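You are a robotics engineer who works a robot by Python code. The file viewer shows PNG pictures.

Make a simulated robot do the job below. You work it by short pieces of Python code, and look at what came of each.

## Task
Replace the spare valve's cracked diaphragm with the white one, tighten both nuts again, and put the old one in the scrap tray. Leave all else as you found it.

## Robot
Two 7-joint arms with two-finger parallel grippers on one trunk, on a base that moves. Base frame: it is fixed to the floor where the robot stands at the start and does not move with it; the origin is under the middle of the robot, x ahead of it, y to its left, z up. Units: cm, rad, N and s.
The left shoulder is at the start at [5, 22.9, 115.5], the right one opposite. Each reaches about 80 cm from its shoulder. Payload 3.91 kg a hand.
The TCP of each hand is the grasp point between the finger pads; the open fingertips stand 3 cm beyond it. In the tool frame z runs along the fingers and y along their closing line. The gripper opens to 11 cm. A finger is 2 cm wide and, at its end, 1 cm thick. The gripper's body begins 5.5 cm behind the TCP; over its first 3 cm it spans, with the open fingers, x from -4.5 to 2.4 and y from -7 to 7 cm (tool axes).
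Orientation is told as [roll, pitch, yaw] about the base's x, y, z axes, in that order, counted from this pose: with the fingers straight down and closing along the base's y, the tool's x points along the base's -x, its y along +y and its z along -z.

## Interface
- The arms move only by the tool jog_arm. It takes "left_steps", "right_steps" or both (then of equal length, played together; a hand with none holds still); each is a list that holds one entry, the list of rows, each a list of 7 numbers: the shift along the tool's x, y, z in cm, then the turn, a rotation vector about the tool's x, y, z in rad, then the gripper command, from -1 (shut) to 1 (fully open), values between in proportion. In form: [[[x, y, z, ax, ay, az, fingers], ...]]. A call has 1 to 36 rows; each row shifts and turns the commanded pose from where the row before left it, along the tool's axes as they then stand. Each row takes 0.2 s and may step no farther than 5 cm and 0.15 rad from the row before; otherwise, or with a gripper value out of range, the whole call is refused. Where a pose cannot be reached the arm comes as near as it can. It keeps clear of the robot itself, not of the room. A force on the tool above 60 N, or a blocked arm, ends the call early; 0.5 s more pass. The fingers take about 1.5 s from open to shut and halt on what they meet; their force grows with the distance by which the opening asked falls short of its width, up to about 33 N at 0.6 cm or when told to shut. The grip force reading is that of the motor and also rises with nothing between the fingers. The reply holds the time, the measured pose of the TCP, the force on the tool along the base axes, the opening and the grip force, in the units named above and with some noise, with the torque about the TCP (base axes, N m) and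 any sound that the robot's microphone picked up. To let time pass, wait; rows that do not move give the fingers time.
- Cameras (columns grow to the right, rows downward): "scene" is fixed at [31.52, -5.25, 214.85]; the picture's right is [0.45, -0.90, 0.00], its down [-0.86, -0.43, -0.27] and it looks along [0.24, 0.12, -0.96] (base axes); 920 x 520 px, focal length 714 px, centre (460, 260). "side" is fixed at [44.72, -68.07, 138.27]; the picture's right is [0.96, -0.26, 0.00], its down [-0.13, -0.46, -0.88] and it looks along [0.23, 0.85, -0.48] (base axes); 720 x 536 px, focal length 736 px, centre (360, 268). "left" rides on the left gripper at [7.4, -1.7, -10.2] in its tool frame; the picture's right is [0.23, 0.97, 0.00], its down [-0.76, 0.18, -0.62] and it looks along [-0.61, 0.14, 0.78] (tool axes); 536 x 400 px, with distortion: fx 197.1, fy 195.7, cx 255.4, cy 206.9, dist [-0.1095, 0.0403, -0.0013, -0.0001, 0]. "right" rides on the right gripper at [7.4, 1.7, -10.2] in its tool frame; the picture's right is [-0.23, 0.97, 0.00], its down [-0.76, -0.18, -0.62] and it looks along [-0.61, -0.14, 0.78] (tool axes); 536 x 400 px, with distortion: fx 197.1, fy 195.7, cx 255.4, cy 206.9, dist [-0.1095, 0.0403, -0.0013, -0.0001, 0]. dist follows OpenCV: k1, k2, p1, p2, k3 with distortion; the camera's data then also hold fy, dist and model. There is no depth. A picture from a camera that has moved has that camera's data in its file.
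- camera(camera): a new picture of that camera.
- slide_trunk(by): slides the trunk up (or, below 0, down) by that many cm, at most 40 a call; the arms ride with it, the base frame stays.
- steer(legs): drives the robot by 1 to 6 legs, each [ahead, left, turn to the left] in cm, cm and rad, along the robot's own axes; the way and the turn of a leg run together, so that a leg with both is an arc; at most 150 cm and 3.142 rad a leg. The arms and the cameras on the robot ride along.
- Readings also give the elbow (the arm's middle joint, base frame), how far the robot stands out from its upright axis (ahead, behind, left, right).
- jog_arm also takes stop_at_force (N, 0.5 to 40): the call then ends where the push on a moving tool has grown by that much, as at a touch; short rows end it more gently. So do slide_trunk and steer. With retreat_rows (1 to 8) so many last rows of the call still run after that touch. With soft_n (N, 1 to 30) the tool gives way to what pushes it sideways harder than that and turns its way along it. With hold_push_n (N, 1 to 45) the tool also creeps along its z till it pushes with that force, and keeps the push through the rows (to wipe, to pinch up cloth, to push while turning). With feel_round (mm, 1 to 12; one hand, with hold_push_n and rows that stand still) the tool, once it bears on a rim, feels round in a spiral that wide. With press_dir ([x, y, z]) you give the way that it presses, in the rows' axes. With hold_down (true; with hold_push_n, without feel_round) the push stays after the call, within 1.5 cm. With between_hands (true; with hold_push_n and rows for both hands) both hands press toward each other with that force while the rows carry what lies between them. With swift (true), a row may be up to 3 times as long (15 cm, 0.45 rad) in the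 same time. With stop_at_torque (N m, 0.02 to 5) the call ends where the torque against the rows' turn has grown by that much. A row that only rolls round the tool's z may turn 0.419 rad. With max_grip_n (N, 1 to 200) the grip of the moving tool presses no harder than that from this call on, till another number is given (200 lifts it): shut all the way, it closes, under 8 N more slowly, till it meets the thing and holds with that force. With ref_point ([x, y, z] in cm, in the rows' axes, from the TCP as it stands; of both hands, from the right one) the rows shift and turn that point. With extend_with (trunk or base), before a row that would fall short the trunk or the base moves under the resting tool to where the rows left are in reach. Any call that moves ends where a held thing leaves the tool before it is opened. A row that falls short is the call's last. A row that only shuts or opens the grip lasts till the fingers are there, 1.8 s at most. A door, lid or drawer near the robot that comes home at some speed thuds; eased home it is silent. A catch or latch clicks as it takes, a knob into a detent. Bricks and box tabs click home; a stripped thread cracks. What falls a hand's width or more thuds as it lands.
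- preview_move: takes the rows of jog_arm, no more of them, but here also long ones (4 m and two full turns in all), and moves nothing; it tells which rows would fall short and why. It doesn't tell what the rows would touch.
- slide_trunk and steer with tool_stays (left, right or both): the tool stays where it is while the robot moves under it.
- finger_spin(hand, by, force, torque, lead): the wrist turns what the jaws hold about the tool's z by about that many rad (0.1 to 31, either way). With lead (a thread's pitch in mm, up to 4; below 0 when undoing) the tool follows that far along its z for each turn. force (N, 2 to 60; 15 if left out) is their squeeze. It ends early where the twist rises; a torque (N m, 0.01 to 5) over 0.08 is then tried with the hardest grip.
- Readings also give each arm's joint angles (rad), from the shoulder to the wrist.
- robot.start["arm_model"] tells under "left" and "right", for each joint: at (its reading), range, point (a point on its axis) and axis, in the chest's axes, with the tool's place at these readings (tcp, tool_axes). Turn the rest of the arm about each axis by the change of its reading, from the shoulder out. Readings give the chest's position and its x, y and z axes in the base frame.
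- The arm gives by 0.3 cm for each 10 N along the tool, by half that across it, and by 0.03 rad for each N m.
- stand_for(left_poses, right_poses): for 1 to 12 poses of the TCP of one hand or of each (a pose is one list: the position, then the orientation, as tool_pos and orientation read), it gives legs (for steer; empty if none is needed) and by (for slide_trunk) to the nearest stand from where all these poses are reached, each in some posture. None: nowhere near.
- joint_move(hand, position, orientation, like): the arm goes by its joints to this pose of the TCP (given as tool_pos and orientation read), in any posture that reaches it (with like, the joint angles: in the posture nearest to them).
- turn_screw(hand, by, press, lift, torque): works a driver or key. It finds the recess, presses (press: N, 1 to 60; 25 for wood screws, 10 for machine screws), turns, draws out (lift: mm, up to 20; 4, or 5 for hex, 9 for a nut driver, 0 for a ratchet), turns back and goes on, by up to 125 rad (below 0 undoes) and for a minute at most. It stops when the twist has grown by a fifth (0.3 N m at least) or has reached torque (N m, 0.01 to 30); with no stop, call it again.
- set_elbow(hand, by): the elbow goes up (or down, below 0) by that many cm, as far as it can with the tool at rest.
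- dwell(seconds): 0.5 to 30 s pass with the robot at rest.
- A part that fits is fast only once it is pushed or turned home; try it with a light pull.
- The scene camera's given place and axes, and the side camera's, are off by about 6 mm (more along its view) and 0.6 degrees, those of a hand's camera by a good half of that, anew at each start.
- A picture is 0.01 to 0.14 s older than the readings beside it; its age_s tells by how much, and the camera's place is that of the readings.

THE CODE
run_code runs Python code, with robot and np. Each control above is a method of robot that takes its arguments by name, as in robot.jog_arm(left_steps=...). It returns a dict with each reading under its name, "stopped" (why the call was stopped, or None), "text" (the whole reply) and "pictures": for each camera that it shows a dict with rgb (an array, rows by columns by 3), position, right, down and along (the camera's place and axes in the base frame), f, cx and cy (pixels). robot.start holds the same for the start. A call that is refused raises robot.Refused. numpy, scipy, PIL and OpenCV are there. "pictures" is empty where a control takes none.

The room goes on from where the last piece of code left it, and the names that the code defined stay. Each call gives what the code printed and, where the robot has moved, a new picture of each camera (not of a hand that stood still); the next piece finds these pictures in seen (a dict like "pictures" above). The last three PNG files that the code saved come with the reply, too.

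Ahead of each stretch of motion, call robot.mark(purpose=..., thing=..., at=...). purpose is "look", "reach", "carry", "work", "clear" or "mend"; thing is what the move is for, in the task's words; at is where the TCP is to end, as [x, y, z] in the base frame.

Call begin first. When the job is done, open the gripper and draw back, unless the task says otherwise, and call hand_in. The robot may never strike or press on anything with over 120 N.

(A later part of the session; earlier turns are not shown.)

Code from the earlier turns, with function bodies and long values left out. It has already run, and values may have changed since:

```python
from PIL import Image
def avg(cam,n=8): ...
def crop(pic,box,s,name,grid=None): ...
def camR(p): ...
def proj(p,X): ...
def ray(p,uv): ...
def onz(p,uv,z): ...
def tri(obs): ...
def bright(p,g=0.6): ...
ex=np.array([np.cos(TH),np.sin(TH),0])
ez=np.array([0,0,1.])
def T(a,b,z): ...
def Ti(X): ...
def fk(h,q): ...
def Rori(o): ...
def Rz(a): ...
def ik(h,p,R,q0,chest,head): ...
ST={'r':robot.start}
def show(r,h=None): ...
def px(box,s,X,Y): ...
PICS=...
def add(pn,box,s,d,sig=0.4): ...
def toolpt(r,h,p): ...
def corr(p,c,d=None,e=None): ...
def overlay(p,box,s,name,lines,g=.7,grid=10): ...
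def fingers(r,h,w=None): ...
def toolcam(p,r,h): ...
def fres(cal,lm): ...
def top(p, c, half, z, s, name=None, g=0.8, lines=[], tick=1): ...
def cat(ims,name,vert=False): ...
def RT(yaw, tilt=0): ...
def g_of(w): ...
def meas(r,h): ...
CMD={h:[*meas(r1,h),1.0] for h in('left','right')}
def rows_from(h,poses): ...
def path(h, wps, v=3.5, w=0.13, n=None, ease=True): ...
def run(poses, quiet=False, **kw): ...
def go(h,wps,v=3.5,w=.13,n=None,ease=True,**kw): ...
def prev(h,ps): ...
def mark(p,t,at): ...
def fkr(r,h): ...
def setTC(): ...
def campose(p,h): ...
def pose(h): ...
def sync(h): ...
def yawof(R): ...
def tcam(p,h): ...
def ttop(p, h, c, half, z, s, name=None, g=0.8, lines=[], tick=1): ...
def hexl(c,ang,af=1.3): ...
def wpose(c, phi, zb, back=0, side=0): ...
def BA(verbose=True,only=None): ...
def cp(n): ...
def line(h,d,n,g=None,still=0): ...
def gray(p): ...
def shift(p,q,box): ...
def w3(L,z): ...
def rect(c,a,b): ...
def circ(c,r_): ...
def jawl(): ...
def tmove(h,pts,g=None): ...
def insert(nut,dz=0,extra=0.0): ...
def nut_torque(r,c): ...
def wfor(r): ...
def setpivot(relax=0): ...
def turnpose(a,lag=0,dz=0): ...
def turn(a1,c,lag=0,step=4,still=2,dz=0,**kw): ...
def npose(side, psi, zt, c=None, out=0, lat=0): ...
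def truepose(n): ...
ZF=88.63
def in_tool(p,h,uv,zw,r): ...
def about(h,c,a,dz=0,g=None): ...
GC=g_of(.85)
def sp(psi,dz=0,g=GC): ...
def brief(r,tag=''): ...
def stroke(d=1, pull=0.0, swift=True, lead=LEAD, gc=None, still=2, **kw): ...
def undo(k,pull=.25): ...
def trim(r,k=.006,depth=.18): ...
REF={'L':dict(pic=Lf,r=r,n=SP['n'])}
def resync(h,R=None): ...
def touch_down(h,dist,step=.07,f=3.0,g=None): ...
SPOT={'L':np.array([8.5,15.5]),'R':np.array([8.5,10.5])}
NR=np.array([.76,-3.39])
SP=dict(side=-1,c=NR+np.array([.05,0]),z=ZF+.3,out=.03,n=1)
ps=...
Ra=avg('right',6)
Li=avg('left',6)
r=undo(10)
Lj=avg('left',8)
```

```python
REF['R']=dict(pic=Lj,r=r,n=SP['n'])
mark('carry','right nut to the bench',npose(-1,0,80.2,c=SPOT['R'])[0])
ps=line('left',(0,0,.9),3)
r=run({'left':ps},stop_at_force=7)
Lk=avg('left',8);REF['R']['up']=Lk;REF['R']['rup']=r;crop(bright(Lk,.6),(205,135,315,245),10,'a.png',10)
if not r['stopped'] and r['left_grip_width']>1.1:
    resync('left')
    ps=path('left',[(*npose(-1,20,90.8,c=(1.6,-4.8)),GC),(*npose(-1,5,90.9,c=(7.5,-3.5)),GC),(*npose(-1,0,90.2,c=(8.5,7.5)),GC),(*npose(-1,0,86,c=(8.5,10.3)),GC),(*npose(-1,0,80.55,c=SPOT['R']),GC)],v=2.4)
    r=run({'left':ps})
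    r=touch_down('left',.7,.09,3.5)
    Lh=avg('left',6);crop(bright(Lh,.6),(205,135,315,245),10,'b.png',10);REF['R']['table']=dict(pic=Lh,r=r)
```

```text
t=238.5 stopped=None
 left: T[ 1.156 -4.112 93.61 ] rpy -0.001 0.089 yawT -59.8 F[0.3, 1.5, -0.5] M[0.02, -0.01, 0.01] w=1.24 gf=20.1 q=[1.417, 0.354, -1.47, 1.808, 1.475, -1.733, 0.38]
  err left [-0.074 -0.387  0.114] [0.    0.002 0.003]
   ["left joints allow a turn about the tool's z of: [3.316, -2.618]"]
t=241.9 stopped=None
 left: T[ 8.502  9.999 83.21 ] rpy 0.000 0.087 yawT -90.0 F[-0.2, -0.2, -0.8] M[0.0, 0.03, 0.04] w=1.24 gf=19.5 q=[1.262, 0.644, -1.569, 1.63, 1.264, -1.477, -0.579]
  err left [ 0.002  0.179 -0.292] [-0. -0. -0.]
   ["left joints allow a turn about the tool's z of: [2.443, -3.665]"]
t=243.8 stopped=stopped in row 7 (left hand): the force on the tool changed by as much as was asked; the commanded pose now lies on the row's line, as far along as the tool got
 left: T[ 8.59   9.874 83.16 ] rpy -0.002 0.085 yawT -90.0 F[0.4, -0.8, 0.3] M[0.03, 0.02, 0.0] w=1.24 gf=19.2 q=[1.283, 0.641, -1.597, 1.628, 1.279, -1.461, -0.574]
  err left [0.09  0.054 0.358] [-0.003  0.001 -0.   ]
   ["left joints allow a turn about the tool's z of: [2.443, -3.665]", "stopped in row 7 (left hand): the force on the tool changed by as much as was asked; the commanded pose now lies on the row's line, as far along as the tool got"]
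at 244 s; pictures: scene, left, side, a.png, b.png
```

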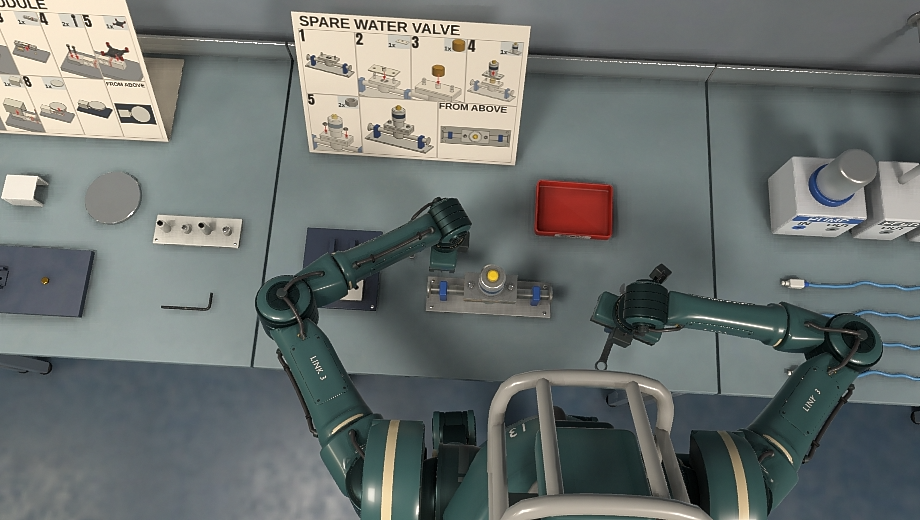

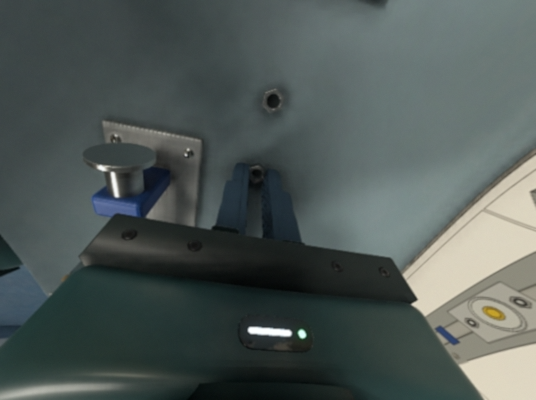

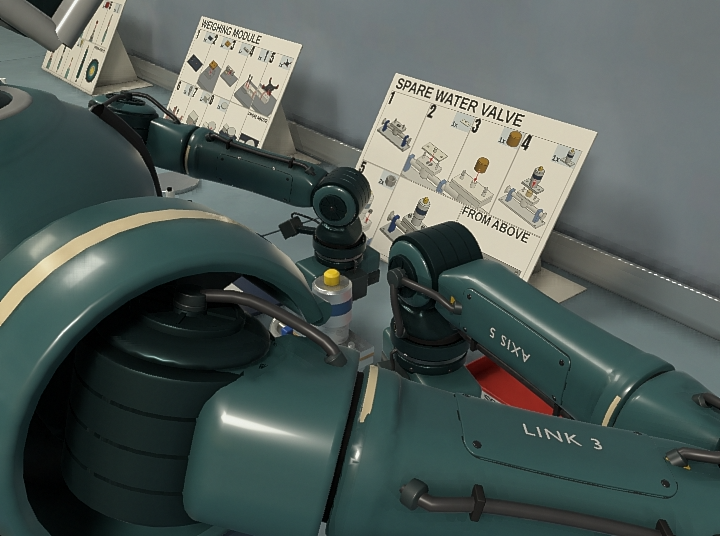

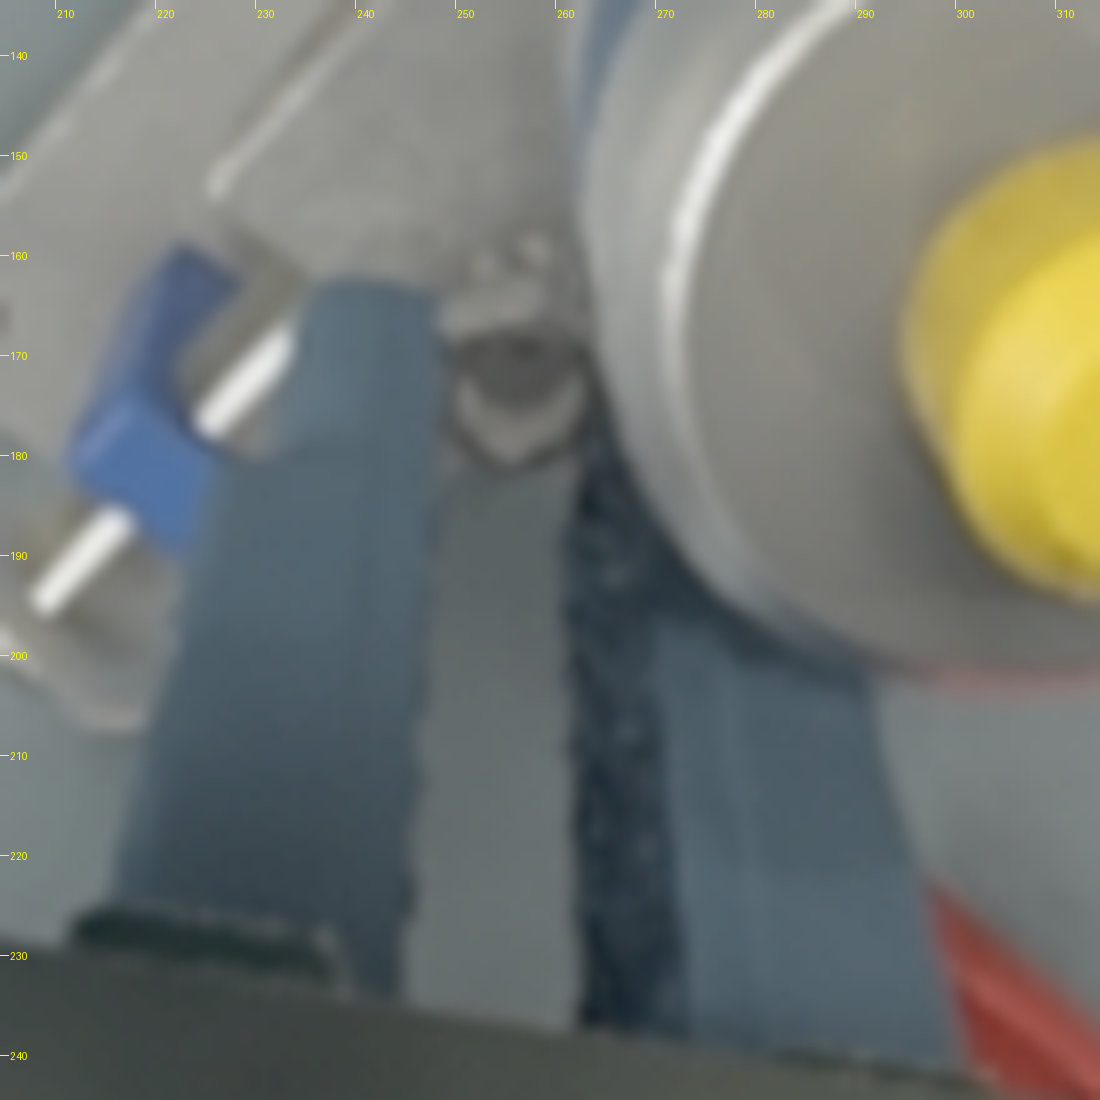

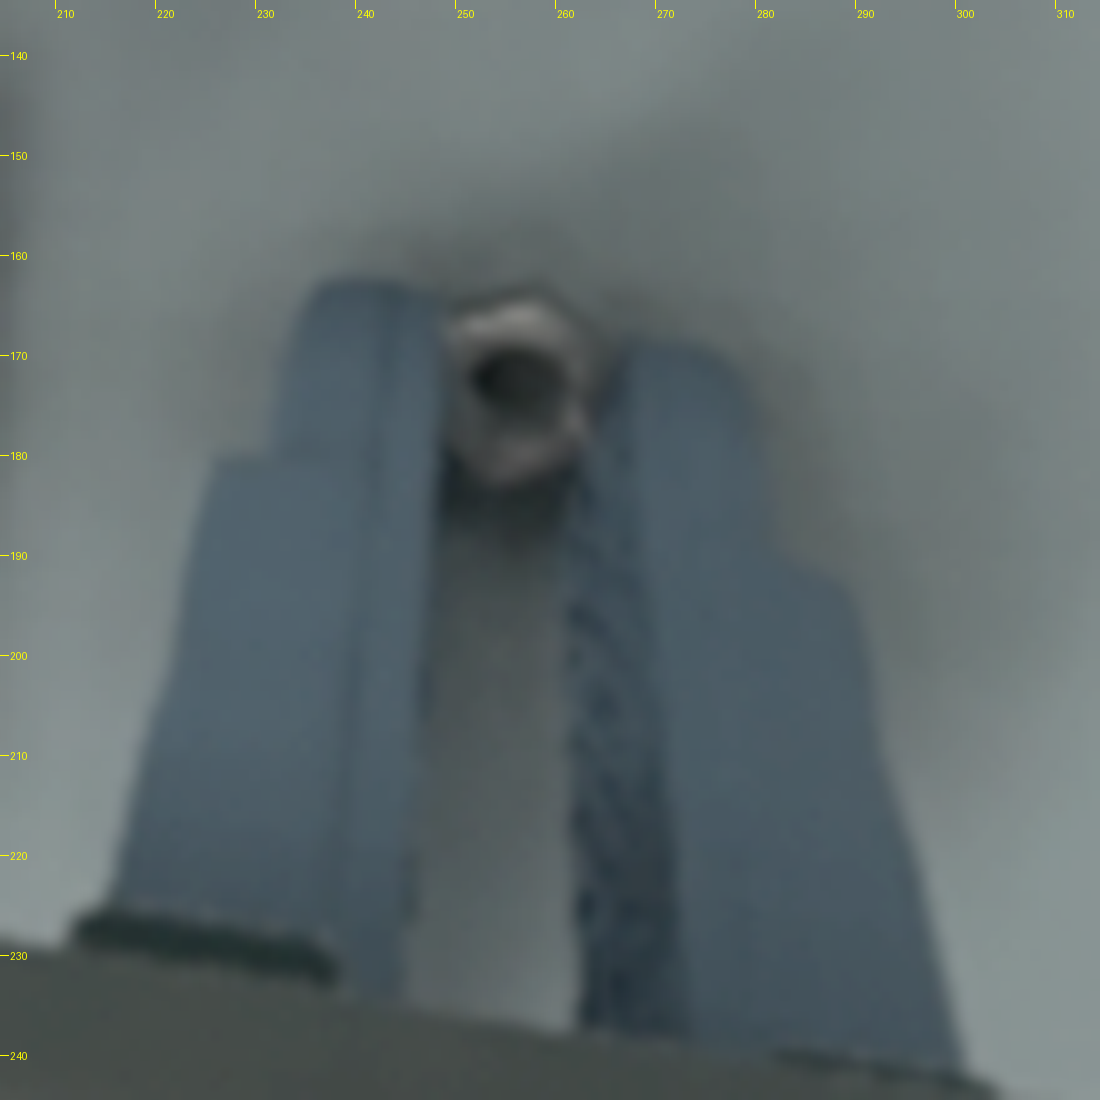

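```python
VC=np.array([.745,.15])
mark('reach','bonnet',T(*VC,95.2))
p,R,_=CMD['left'];R=RT(-90,5);CMD['left'][1]=R
ps=[(p,R,g_of(2.4))]
c0=list(CMD['left']);CMD['left']=list(ps[-1])
ps+=path('left',[(p+2.2*ez,R,None),(T(7,9.3,92),RT(-90),g_of(5.5)),(T(.75,5.2,95.4),RT(-90),g_of(7)),(T(*VC,95.2),RT(-90),g_of(6))],v=2.4)
CMD['left']=c0
r=run({'left':ps});print(Ti(pose('left')[0]))
L4=avg('left',8);PICS['L4']=(L4,'left')
cat([ttop(L4,'left',(0,0),(3.6,3.6),-.9,100,lines=[circ((0,0),2.25)]),ttop(L4,'left',(3.6,0),(3.6,3.6),5.8,100,lines=[circ((3.55,0),.4)])],'a.png')
```

```text
t=247.2 stopped=None
 left: T[ 0.746  0.21  95.22 ] rpy -0.002 0.003 yawT -89.8 F[0.0, 0.6, -0.4] M[0.01, 0.03, 0.03] w=5.98 gf=0.1 q=[1.417, 0.541, -1.44, 1.96, 1.47, -1.672, -0.187]
  err left [0.001 0.06  0.02 ] [0.002 0.003 0.003]
   ["left joints allow a turn about the tool's z of: [2.793, -3.142]"]
[ 0.688  0.306 95.196]
at 247 s; pictures: scene, left, side, a.png
```

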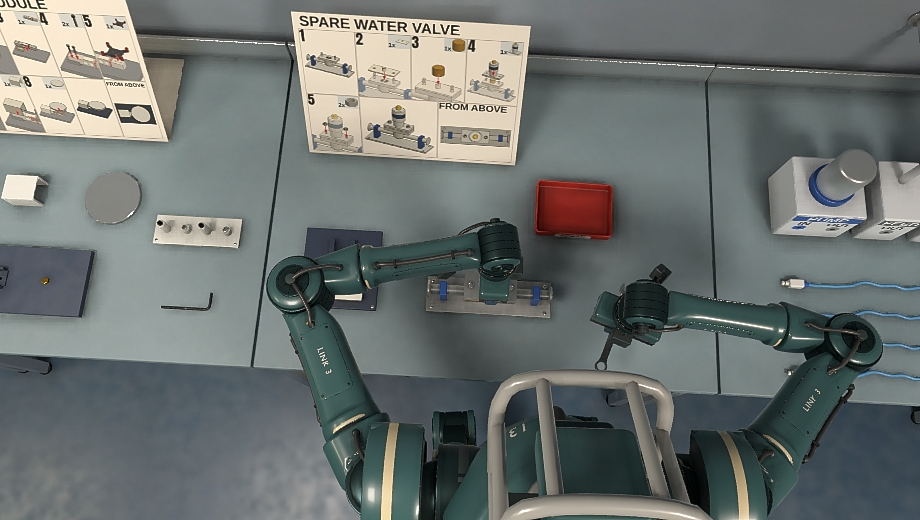

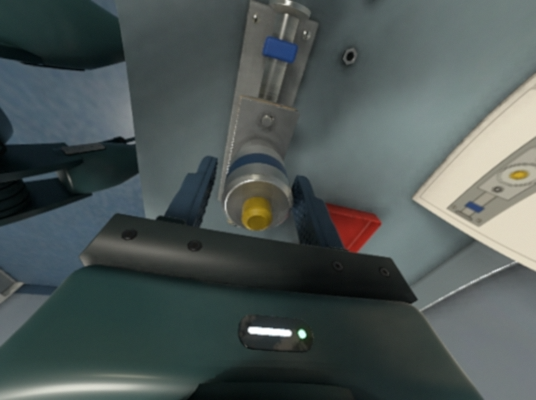

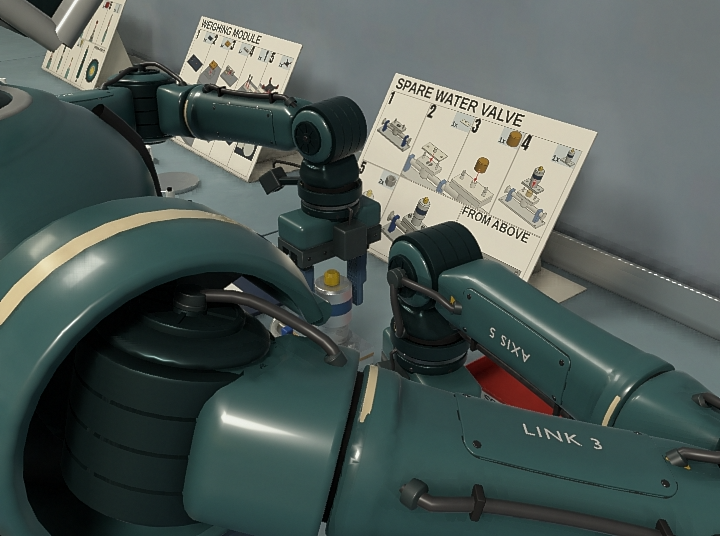

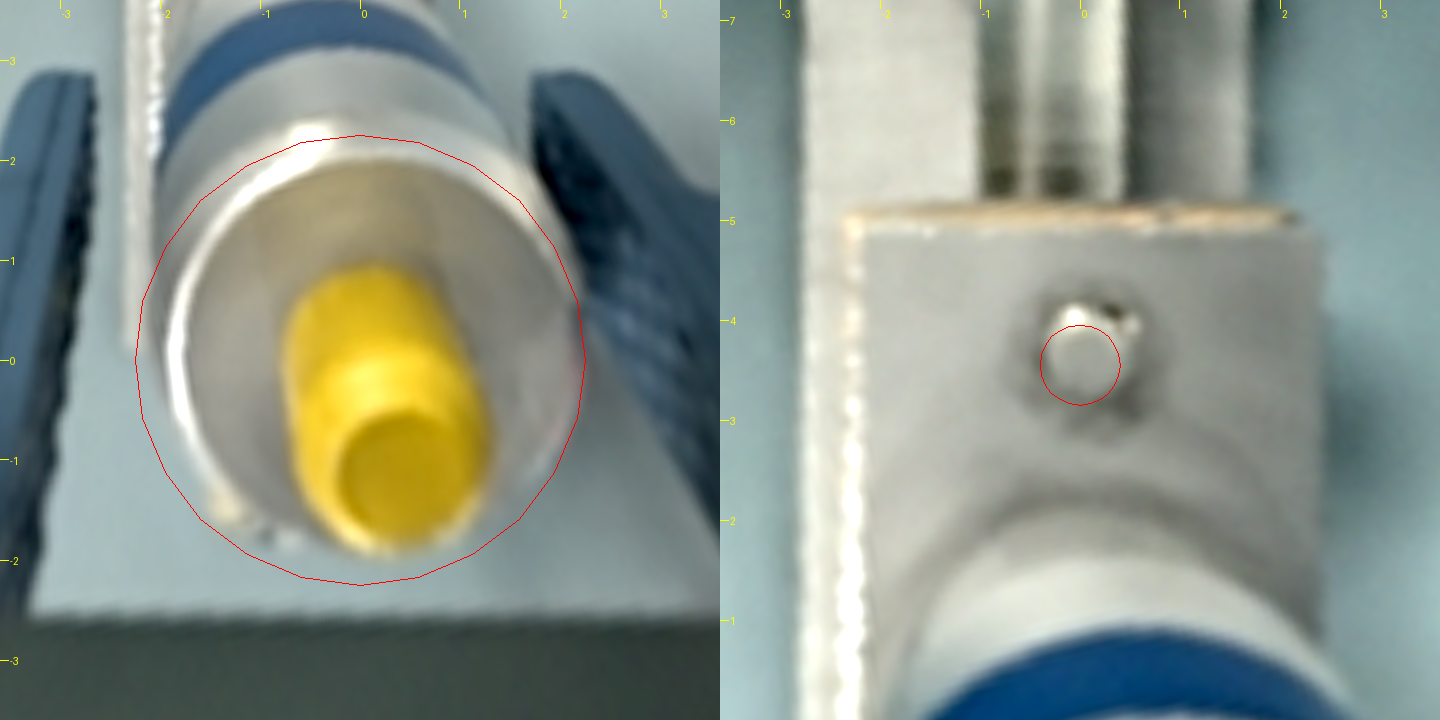

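```python
r=run({'left':line('left',(.07,0,0),1,g_of(5.2))+line('left',(.07,0,0),1,-1,3)},max_grip_n=28)
Bn0=avg('left',8);REF['B']=dict(seated=Bn0,r=r)
```

```text
t=248.6 stopped=None
 left: T[ 0.768  0.211 95.23 ] rpy -0.001 0.003 yawT -89.9 F[1.0, -0.9, 0.5] M[-0.01, 0.0, -0.01] w=4.58 gf=25.6 q=[1.417, 0.541, -1.438, 1.958, 1.47, -1.672, -0.187]
  err left [-0.047  0.061  0.03 ] [0.002 0.002 0.002]
   ["left joints allow a turn about the tool's z of: [2.793, -3.142]"]
at 249 s; pictures: scene, left, side
```

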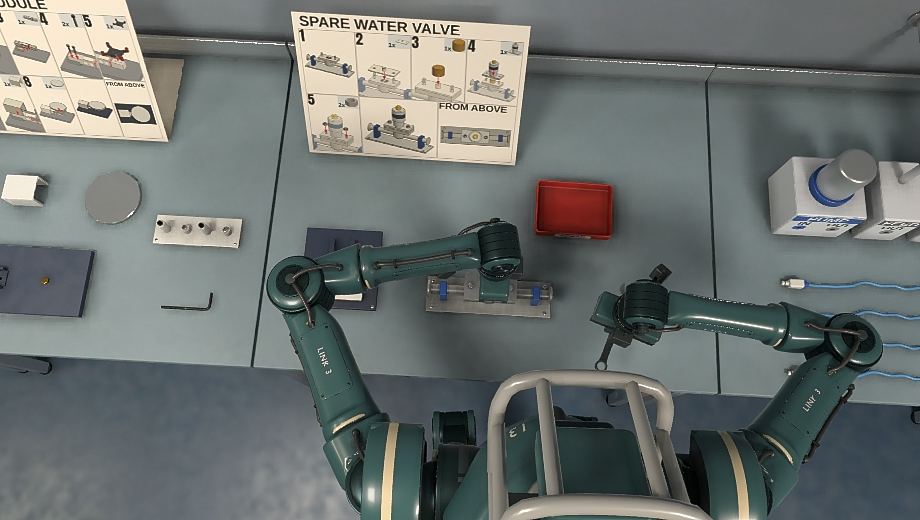

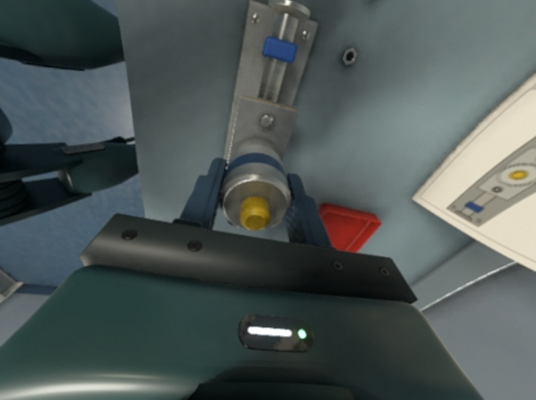

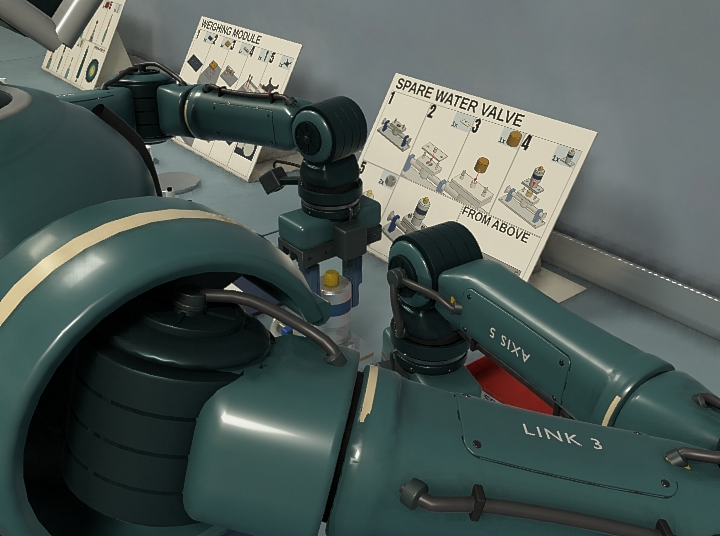

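```python
mark('carry','bonnet to the bench',T(13.5,.5,87.3))
r=run({'left':line('left',(0,0,1.9),6)},stop_at_force=14)
REF['B']['up1']=avg('left',8);REF['B']['r1']=r;REF['B']['R1']=avg('right',8)
if not r['stopped']:
    r=run({'left':line('left',(0,0,2.1),4,still=2)},stop_at_force=10)
    REF['B']['up2']=avg('left',8);REF['B']['r2']=r;REF['B']['R2']=avg('right',8)
cat([Image.fromarray(bright(REF['B'][k],.7)).crop((0,180,120,310)).resize((720,780),Image.LANCZOS) for k in('R1','R2')],'a.png')
cat([Image.fromarray(bright(REF['B'][k],.7)).crop((225,75,305,165)).resize((480,540),Image.LANCZOS) for k in('seated','up1','up2')],'b.png')
```

```text
t=250.2 stopped=None
 left: T[ 0.9    0.263 97.07 ] rpy -0.002 0.000 yawT -89.8 F[-0.6, 0.2, -3.5] M[0.02, 0.0, 0.03] w=4.58 gf=25.6 q=[1.447, 0.536, -1.408, 1.955, 1.51, -1.702, -0.183]
  err left [ 0.085  0.113 -0.03 ] [-0.001  0.002  0.003]
   ["left joints allow a turn about the tool's z of: [2.793, -3.142]"]
t=251.6 stopped=None
 left: T[ 0.869 -0.007 99.04 ] rpy -0.002 0.000 yawT -89.8 F[1.1, 0.4, -5.0] M[0.0, -0.04, 0.04] w=4.58 gf=25.6 q=[1.48, 0.531, -1.379, 1.951, 1.553, -1.735, -0.18]
  err left [ 0.054 -0.157 -0.16 ] [-0.001  0.002  0.003]
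   ["left joints allow a turn about the tool's z of: [2.793, -3.142]"]
at 252 s; pictures: scene, left, side, a.png, b.png
```

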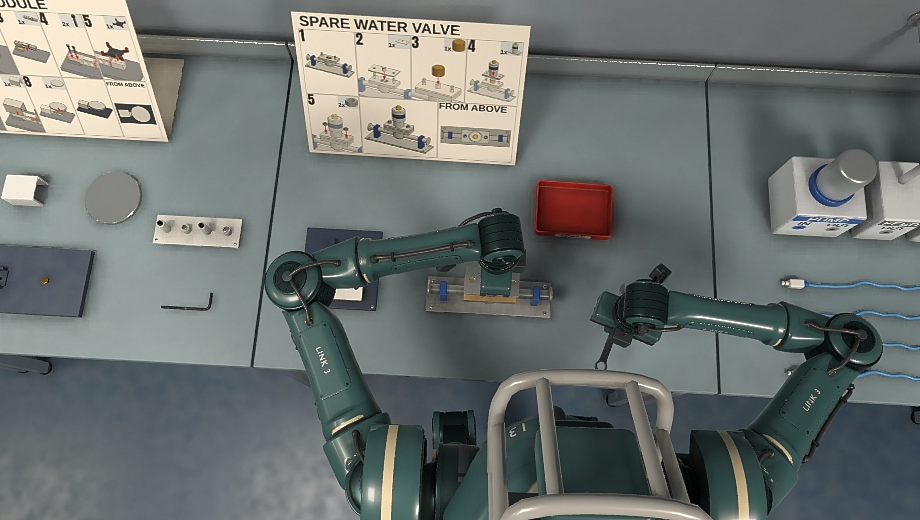

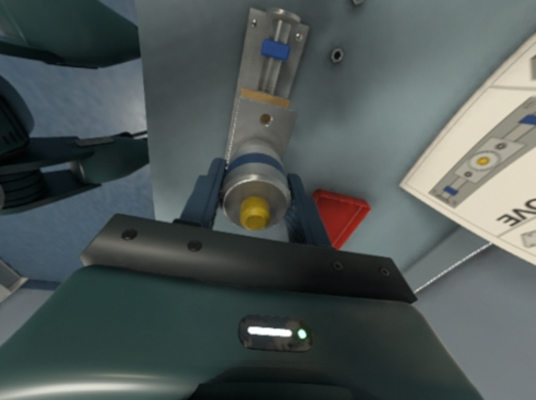

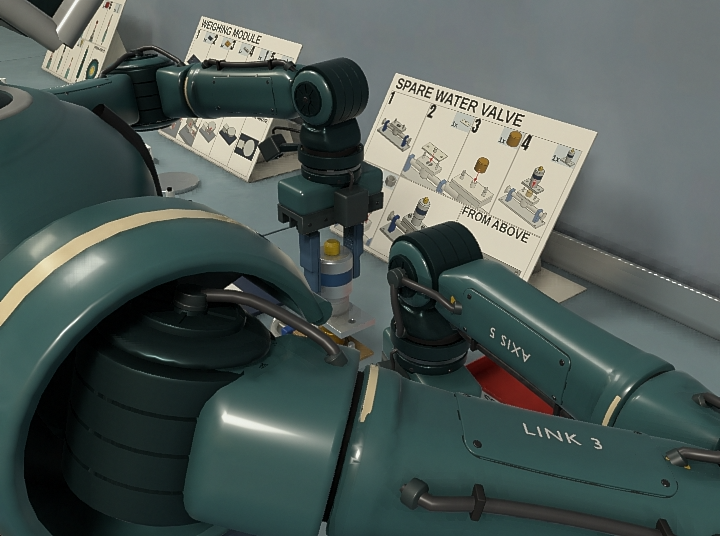

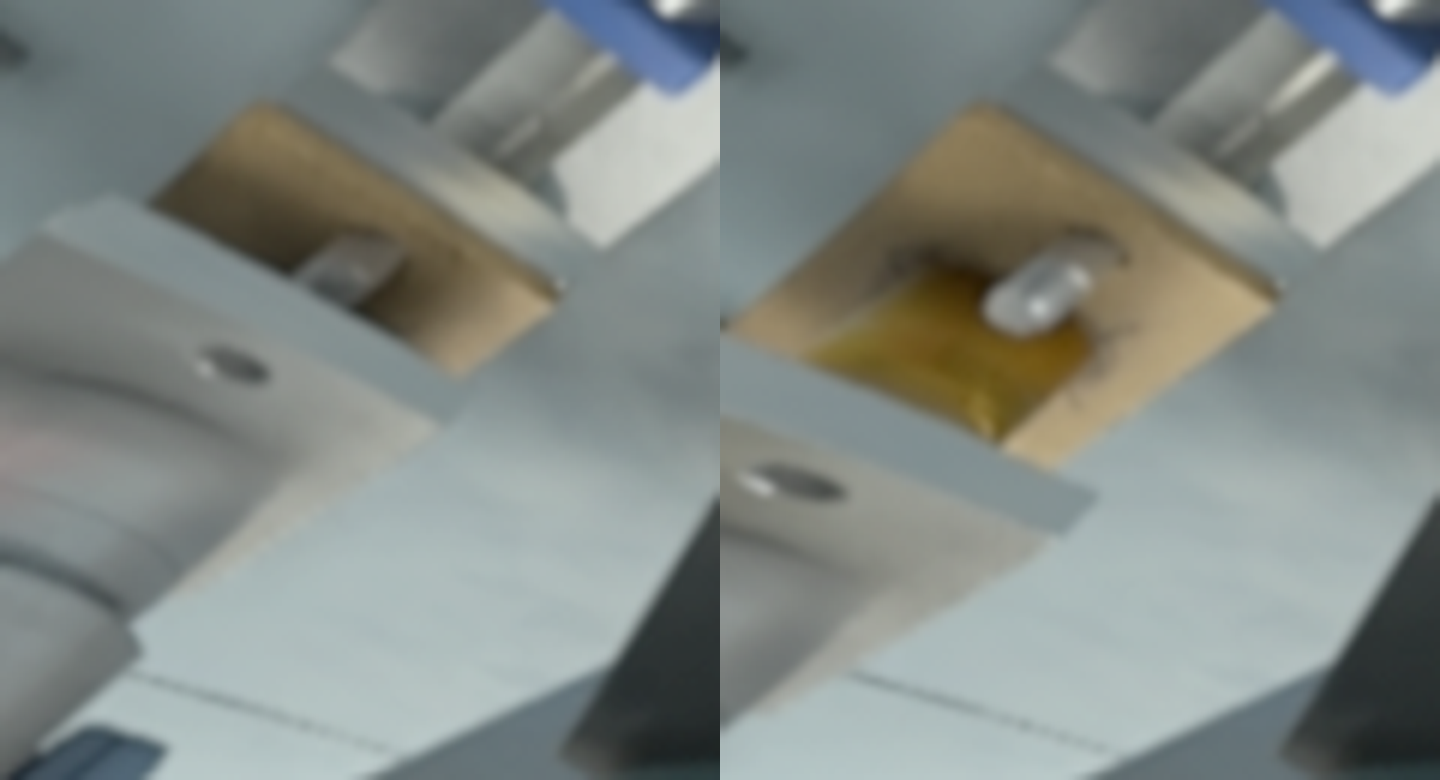

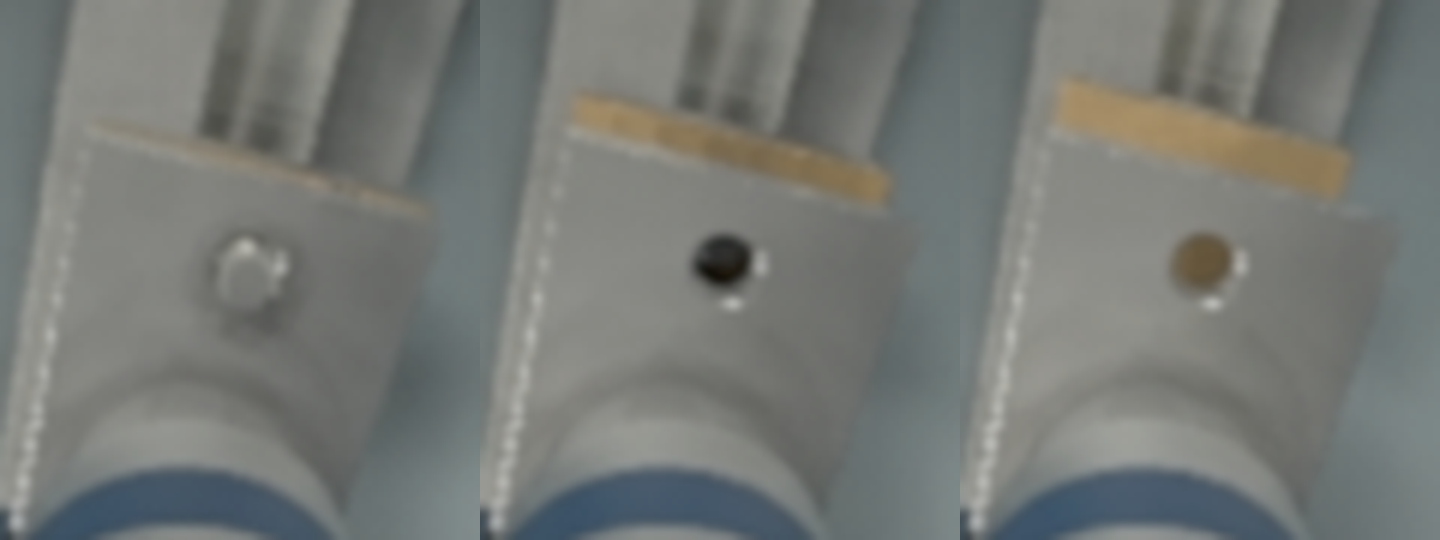

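```python
SPOT['B']=np.array([13.5,.5])
p=CMD['left'][0]
ps=path('left',[(p+.9*ez+.1*ex,RT(-90),-1),(T(7,.3,100.2),None,-1),(T(12.6,.5,96.5),None,-1),(T(*SPOT['B'],88.2),None,-1)],v=2.2)
r=run({'left':ps})
r=touch_down('left',1.2,.12,5)
REF['B']['table']=avg('left',8);REF['B']['rt']=r
Rb=avg('right',8);Sb=avg('scene',6)
crop(bright(Rb,.7),(0,180,120,310),7,'a.png',10);crop(Sb,(440,255,540,320),12,'b.png',10)
```

```text
t=254.5 stopped=None
 left: T[13.57   0.413 88.   ] rpy -0.003 0.002 yawT -89.8 F[-0.9, -0.4, -3.7] M[-0.02, -0.03, -0.01] w=4.58 gf=26.0 q=[1.347, 0.363, -1.496, 1.361, 1.368, -1.524, -0.597]
  err left [ 0.07  -0.087 -0.2  ] [0.001 0.004 0.003]
   ["left joints allow a turn about the tool's z of: [2.269, -3.665]"]
t=256.9 stopped=stopped in row 10 (left hand): the force on the tool changed by as much as was asked; the commanded pose now lies on the row's line, as far along as the tool got
 left: T[13.609  0.451 87.27 ] rpy -0.001 0.002 yawT -89.8 F[0.6, -1.1, -2.1] M[0.06, -0.01, 0.03] w=4.58 gf=26.0 q=[1.335, 0.36, -1.499, 1.351, 1.358, -1.513, -0.6]
  err left [ 0.109 -0.049  0.27 ] [0.001 0.002 0.004]
   ["left joints allow a turn about the tool's z of: [2.269, -3.665]", "stopped in row 10 (left hand): the force on the tool changed by as much as was asked; the commanded pose now lies on the row's line, as far along as the tool got"]
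at 257 s; pictures: scene, left, side, a.png, b.png
```

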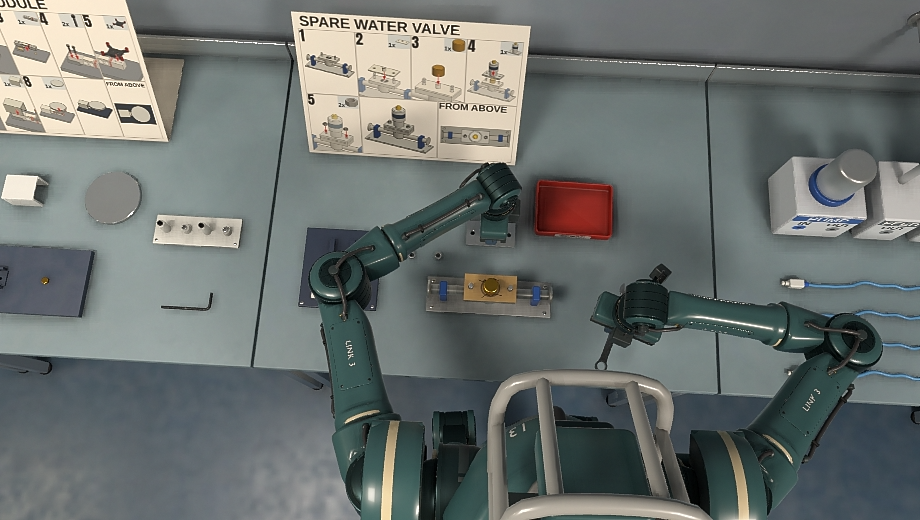

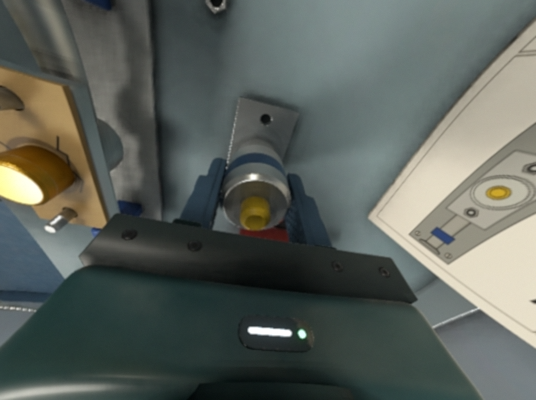

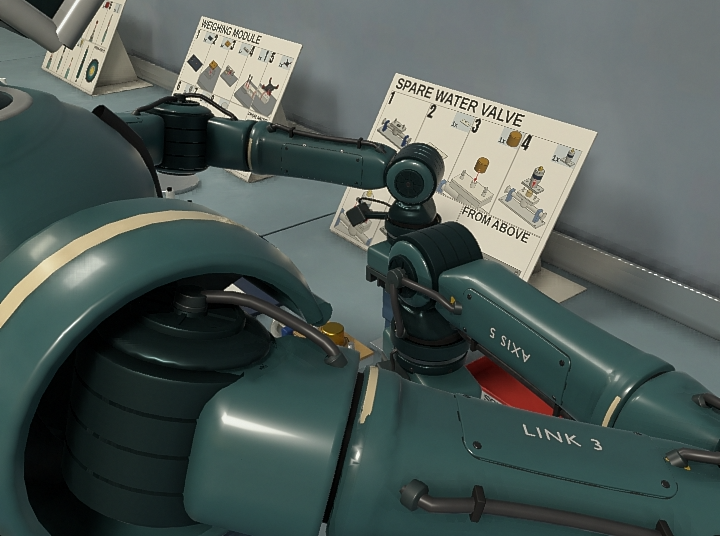

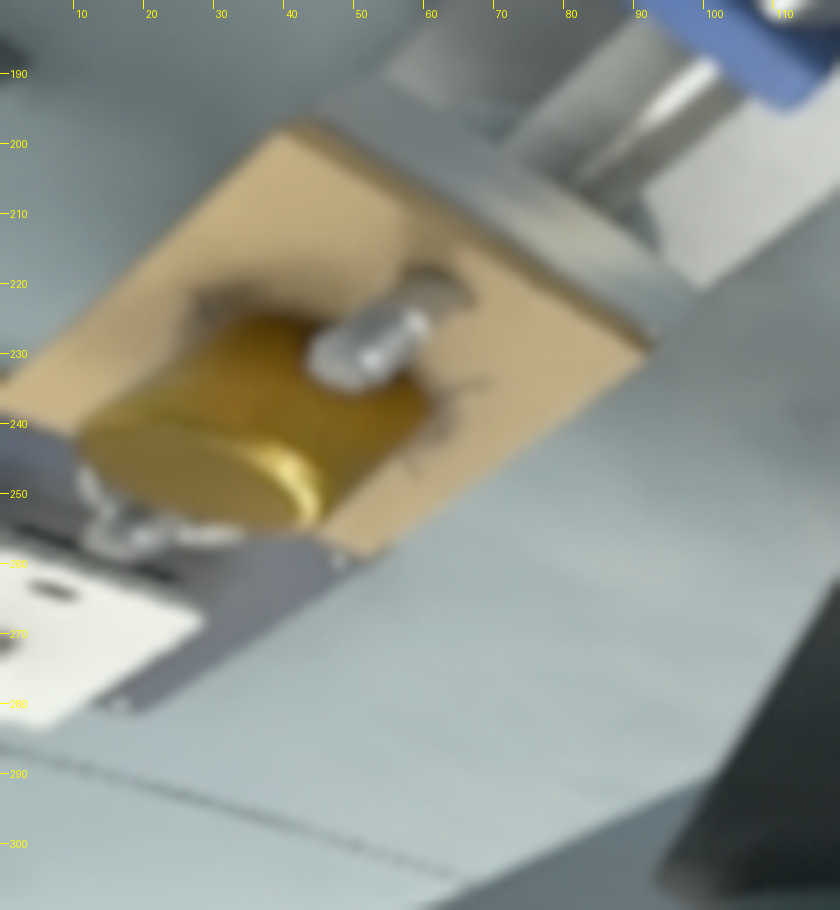

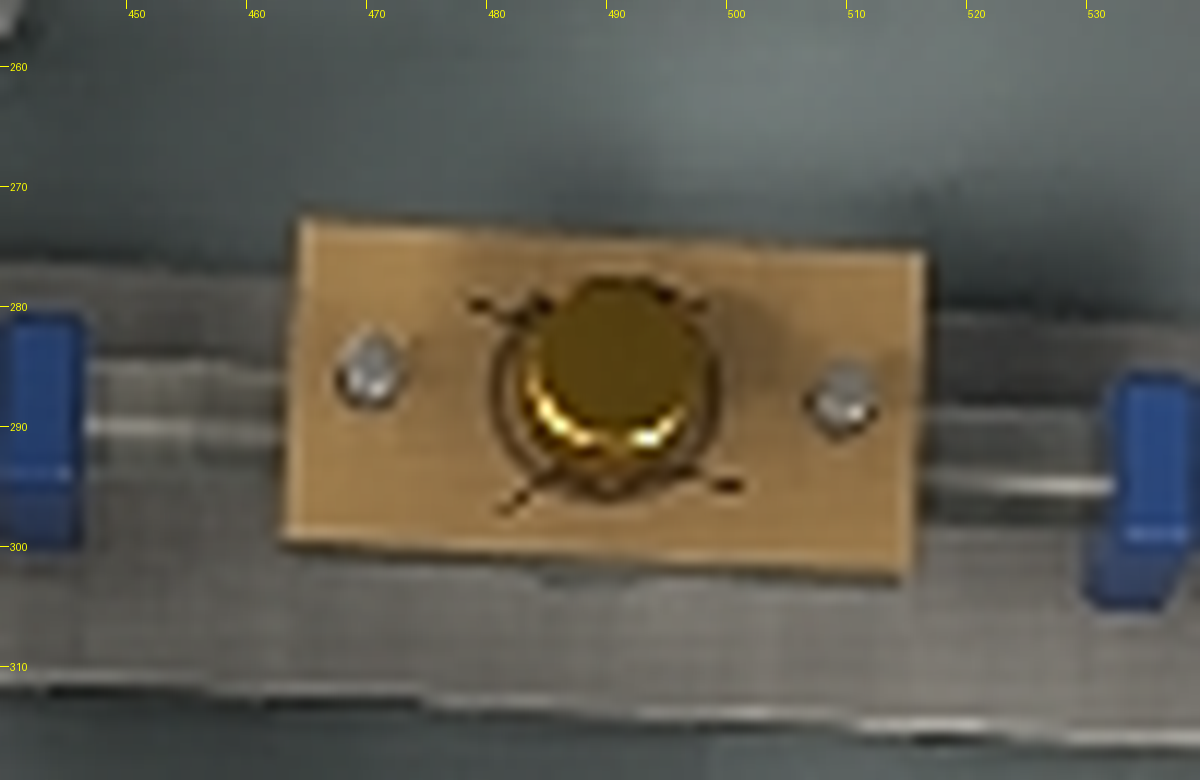

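```python
PICS['Rb']=(Rb,'right')
X,e=tri([(corr(Sb,'scene'),px((440,255),12,615,368)),(corr(Rb,'right',None,ST['E']['R8']),px((0,180),7,195,478))]);print(Ti(X),e)
ZD=87.95
mark('reach','brass cap',T(*VC,ZD+3.45))
p,R,_=CMD['left'];R=RT(-90);CMD['left'][1]=R
ps=[(p-.06*ez,R,-1),(p-.06*ez,R,g_of(6.2))]
c0=list(CMD['left']);CMD['left']=list(ps[-1])
ps+=path('left',[(p+5.8*ez,R,None),(T(9,.4,95.3),R,g_of(5.5)),(T(2,.2,95.2),R,g_of(4.4)),(T(*VC,94),R,g_of(4.2)),(T(*VC,ZD+3.5),R,g_of(4.2))],v=2.4)
CMD['left']=c0
r=run({'left':ps});print(Ti(pose('left')[0]))
L5=avg('left',8);PICS['L5']=(L5,'left')
cat([ttop(L5,'left',(0,0),(3,3),r['left_tool_pos'][2]-Ti(X)[2],120,lines=[circ((0,0),1.3)]),ttop(L5,'left',(3.0,0),(3,3),r['left_tool_pos'][2]-89.4,120,lines=[circ((3.55,0),.4)])],'a.png')
```

```text
[ 0.89   0.094 89.864] [array([-0. , -0.9]), array([2.5, 0.5])]
t=260.1 stopped=None
 left: T[ 0.461  0.083 91.49 ] rpy 0.001 0.000 yawT -89.8 F[-0.7, -0.2, 0.1] M[0.02, 0.03, -0.03] w=4.15 gf=0.0 q=[1.34, 0.539, -1.47, 1.953, 1.379, -1.627, -0.192]
  err left [-0.284 -0.067  0.04 ] [ 0.    -0.001  0.004]
   ["left joints allow a turn about the tool's z of: [2.793, -3.316]"]
[ 0.5    0.062 91.368]
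at 260 s; pictures: scene, left, side, a.png
```

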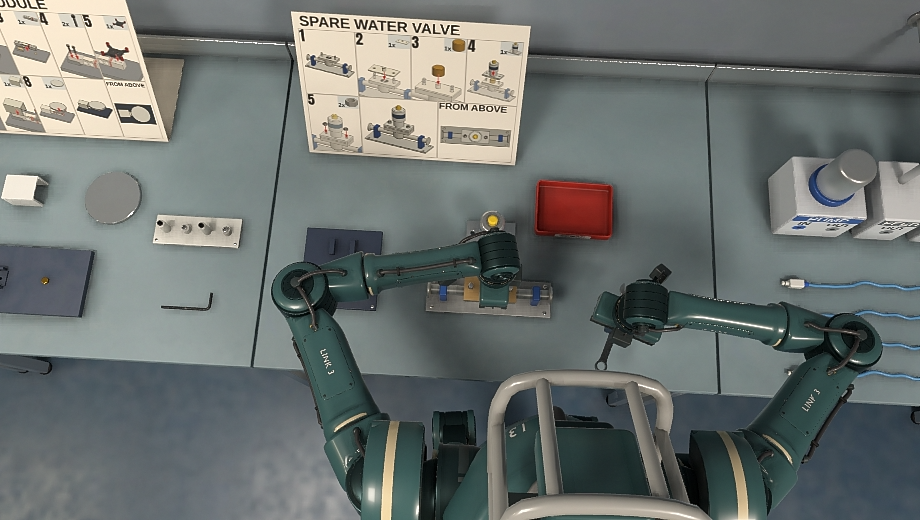

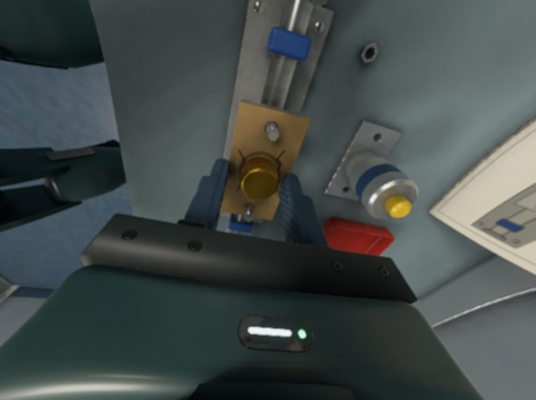

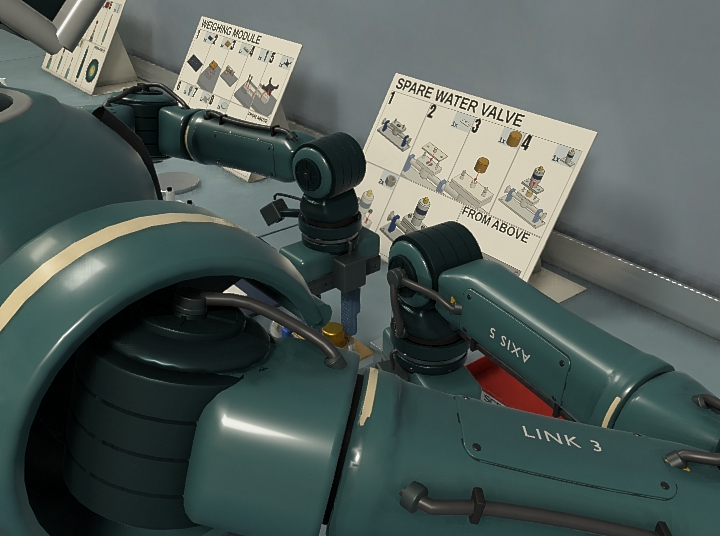

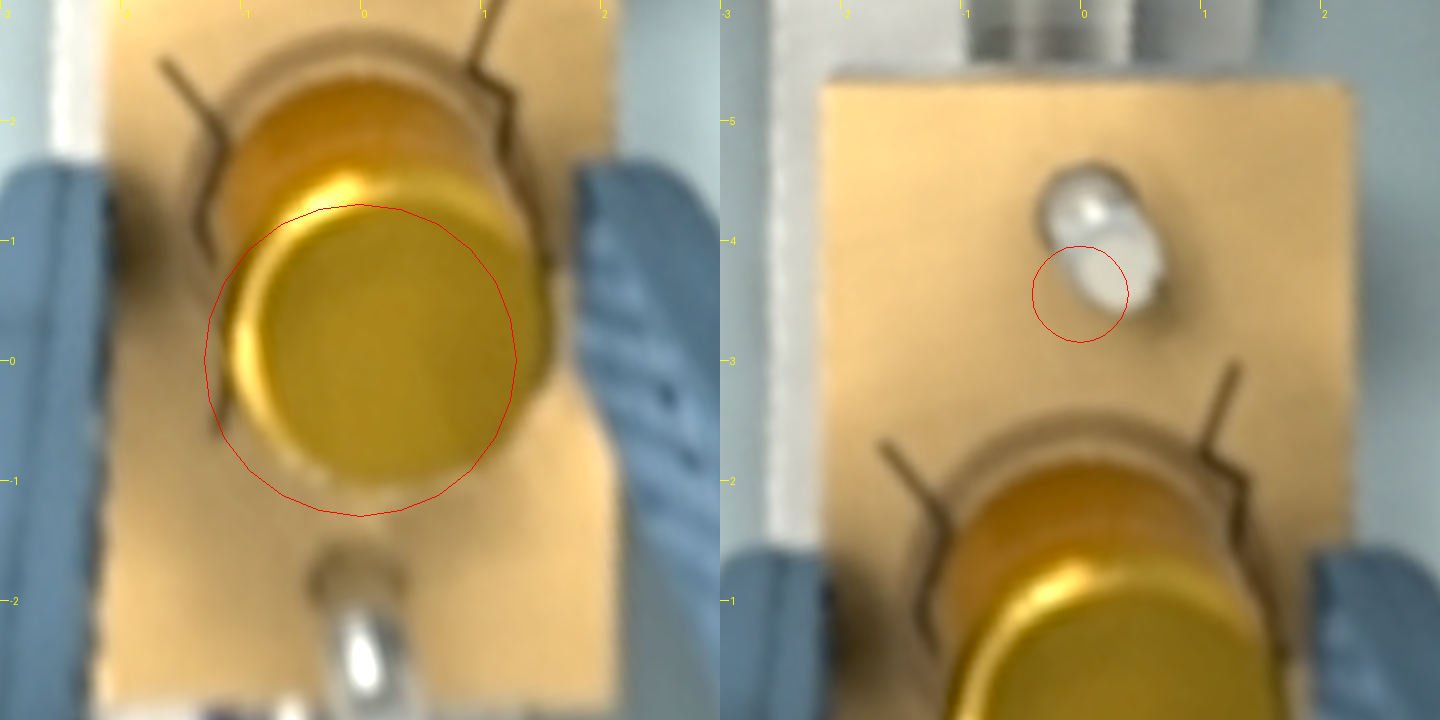

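```python
r=run({'left':line('left',(.27,.15,0),2,g_of(3.5),1)+line('left',(.27,.15,0),1,-1,2)},max_grip_n=16)
REF['C']=dict(seated=avg('left',8),r=r)
mark('carry','brass cap to the bench',T(14,12,83.5))
r=run({'left':line('left',(0,0,1.6),5,still=1)},stop_at_force=7)
REF['C']['up']=avg('left',8);REF['C']['rup']=r;Rc=avg('right',8)
crop(bright(Rc,.7),(0,180,120,310),7,'a.png',10)
cat([Image.fromarray(bright(REF['C'][k],.7)).crop((205,85,315,235)).resize((660,900),Image.LANCZOS) for k in('seated','up')],'b.png')
```

```text
t=261.8 stopped=None
 left: T[ 0.876  0.11  91.53 ] rpy 0.001 0.002 yawT -89.8 F[-0.4, 0.0, 0.7] M[-0.01, -0.03, 0.02] w=2.73 gf=15.5 q=[1.342, 0.541, -1.468, 1.941, 1.382, -1.628, -0.206]
  err left [-0.139 -0.19   0.08 ] [ 0.002 -0.     0.004]
   ["left joints allow a turn about the tool's z of: [2.793, -3.316]"]
t=263.4 stopped=None
 left: T[ 0.931  0.435 93.04 ] rpy 0.001 0.002 yawT -89.8 F[0.6, 1.2, 0.3] M[0.0, -0.01, -0.01] w=2.73 gf=15.4 q=[1.368, 0.545, -1.442, 1.948, 1.417, -1.656, -0.204]
  err left [-0.084  0.135 -0.01 ] [ 0.002 -0.     0.004]
   ["left joints allow a turn about the tool's z of: [2.793, -3.316]"]
at 263 s; pictures: scene, left, side, a.png, b.png
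```

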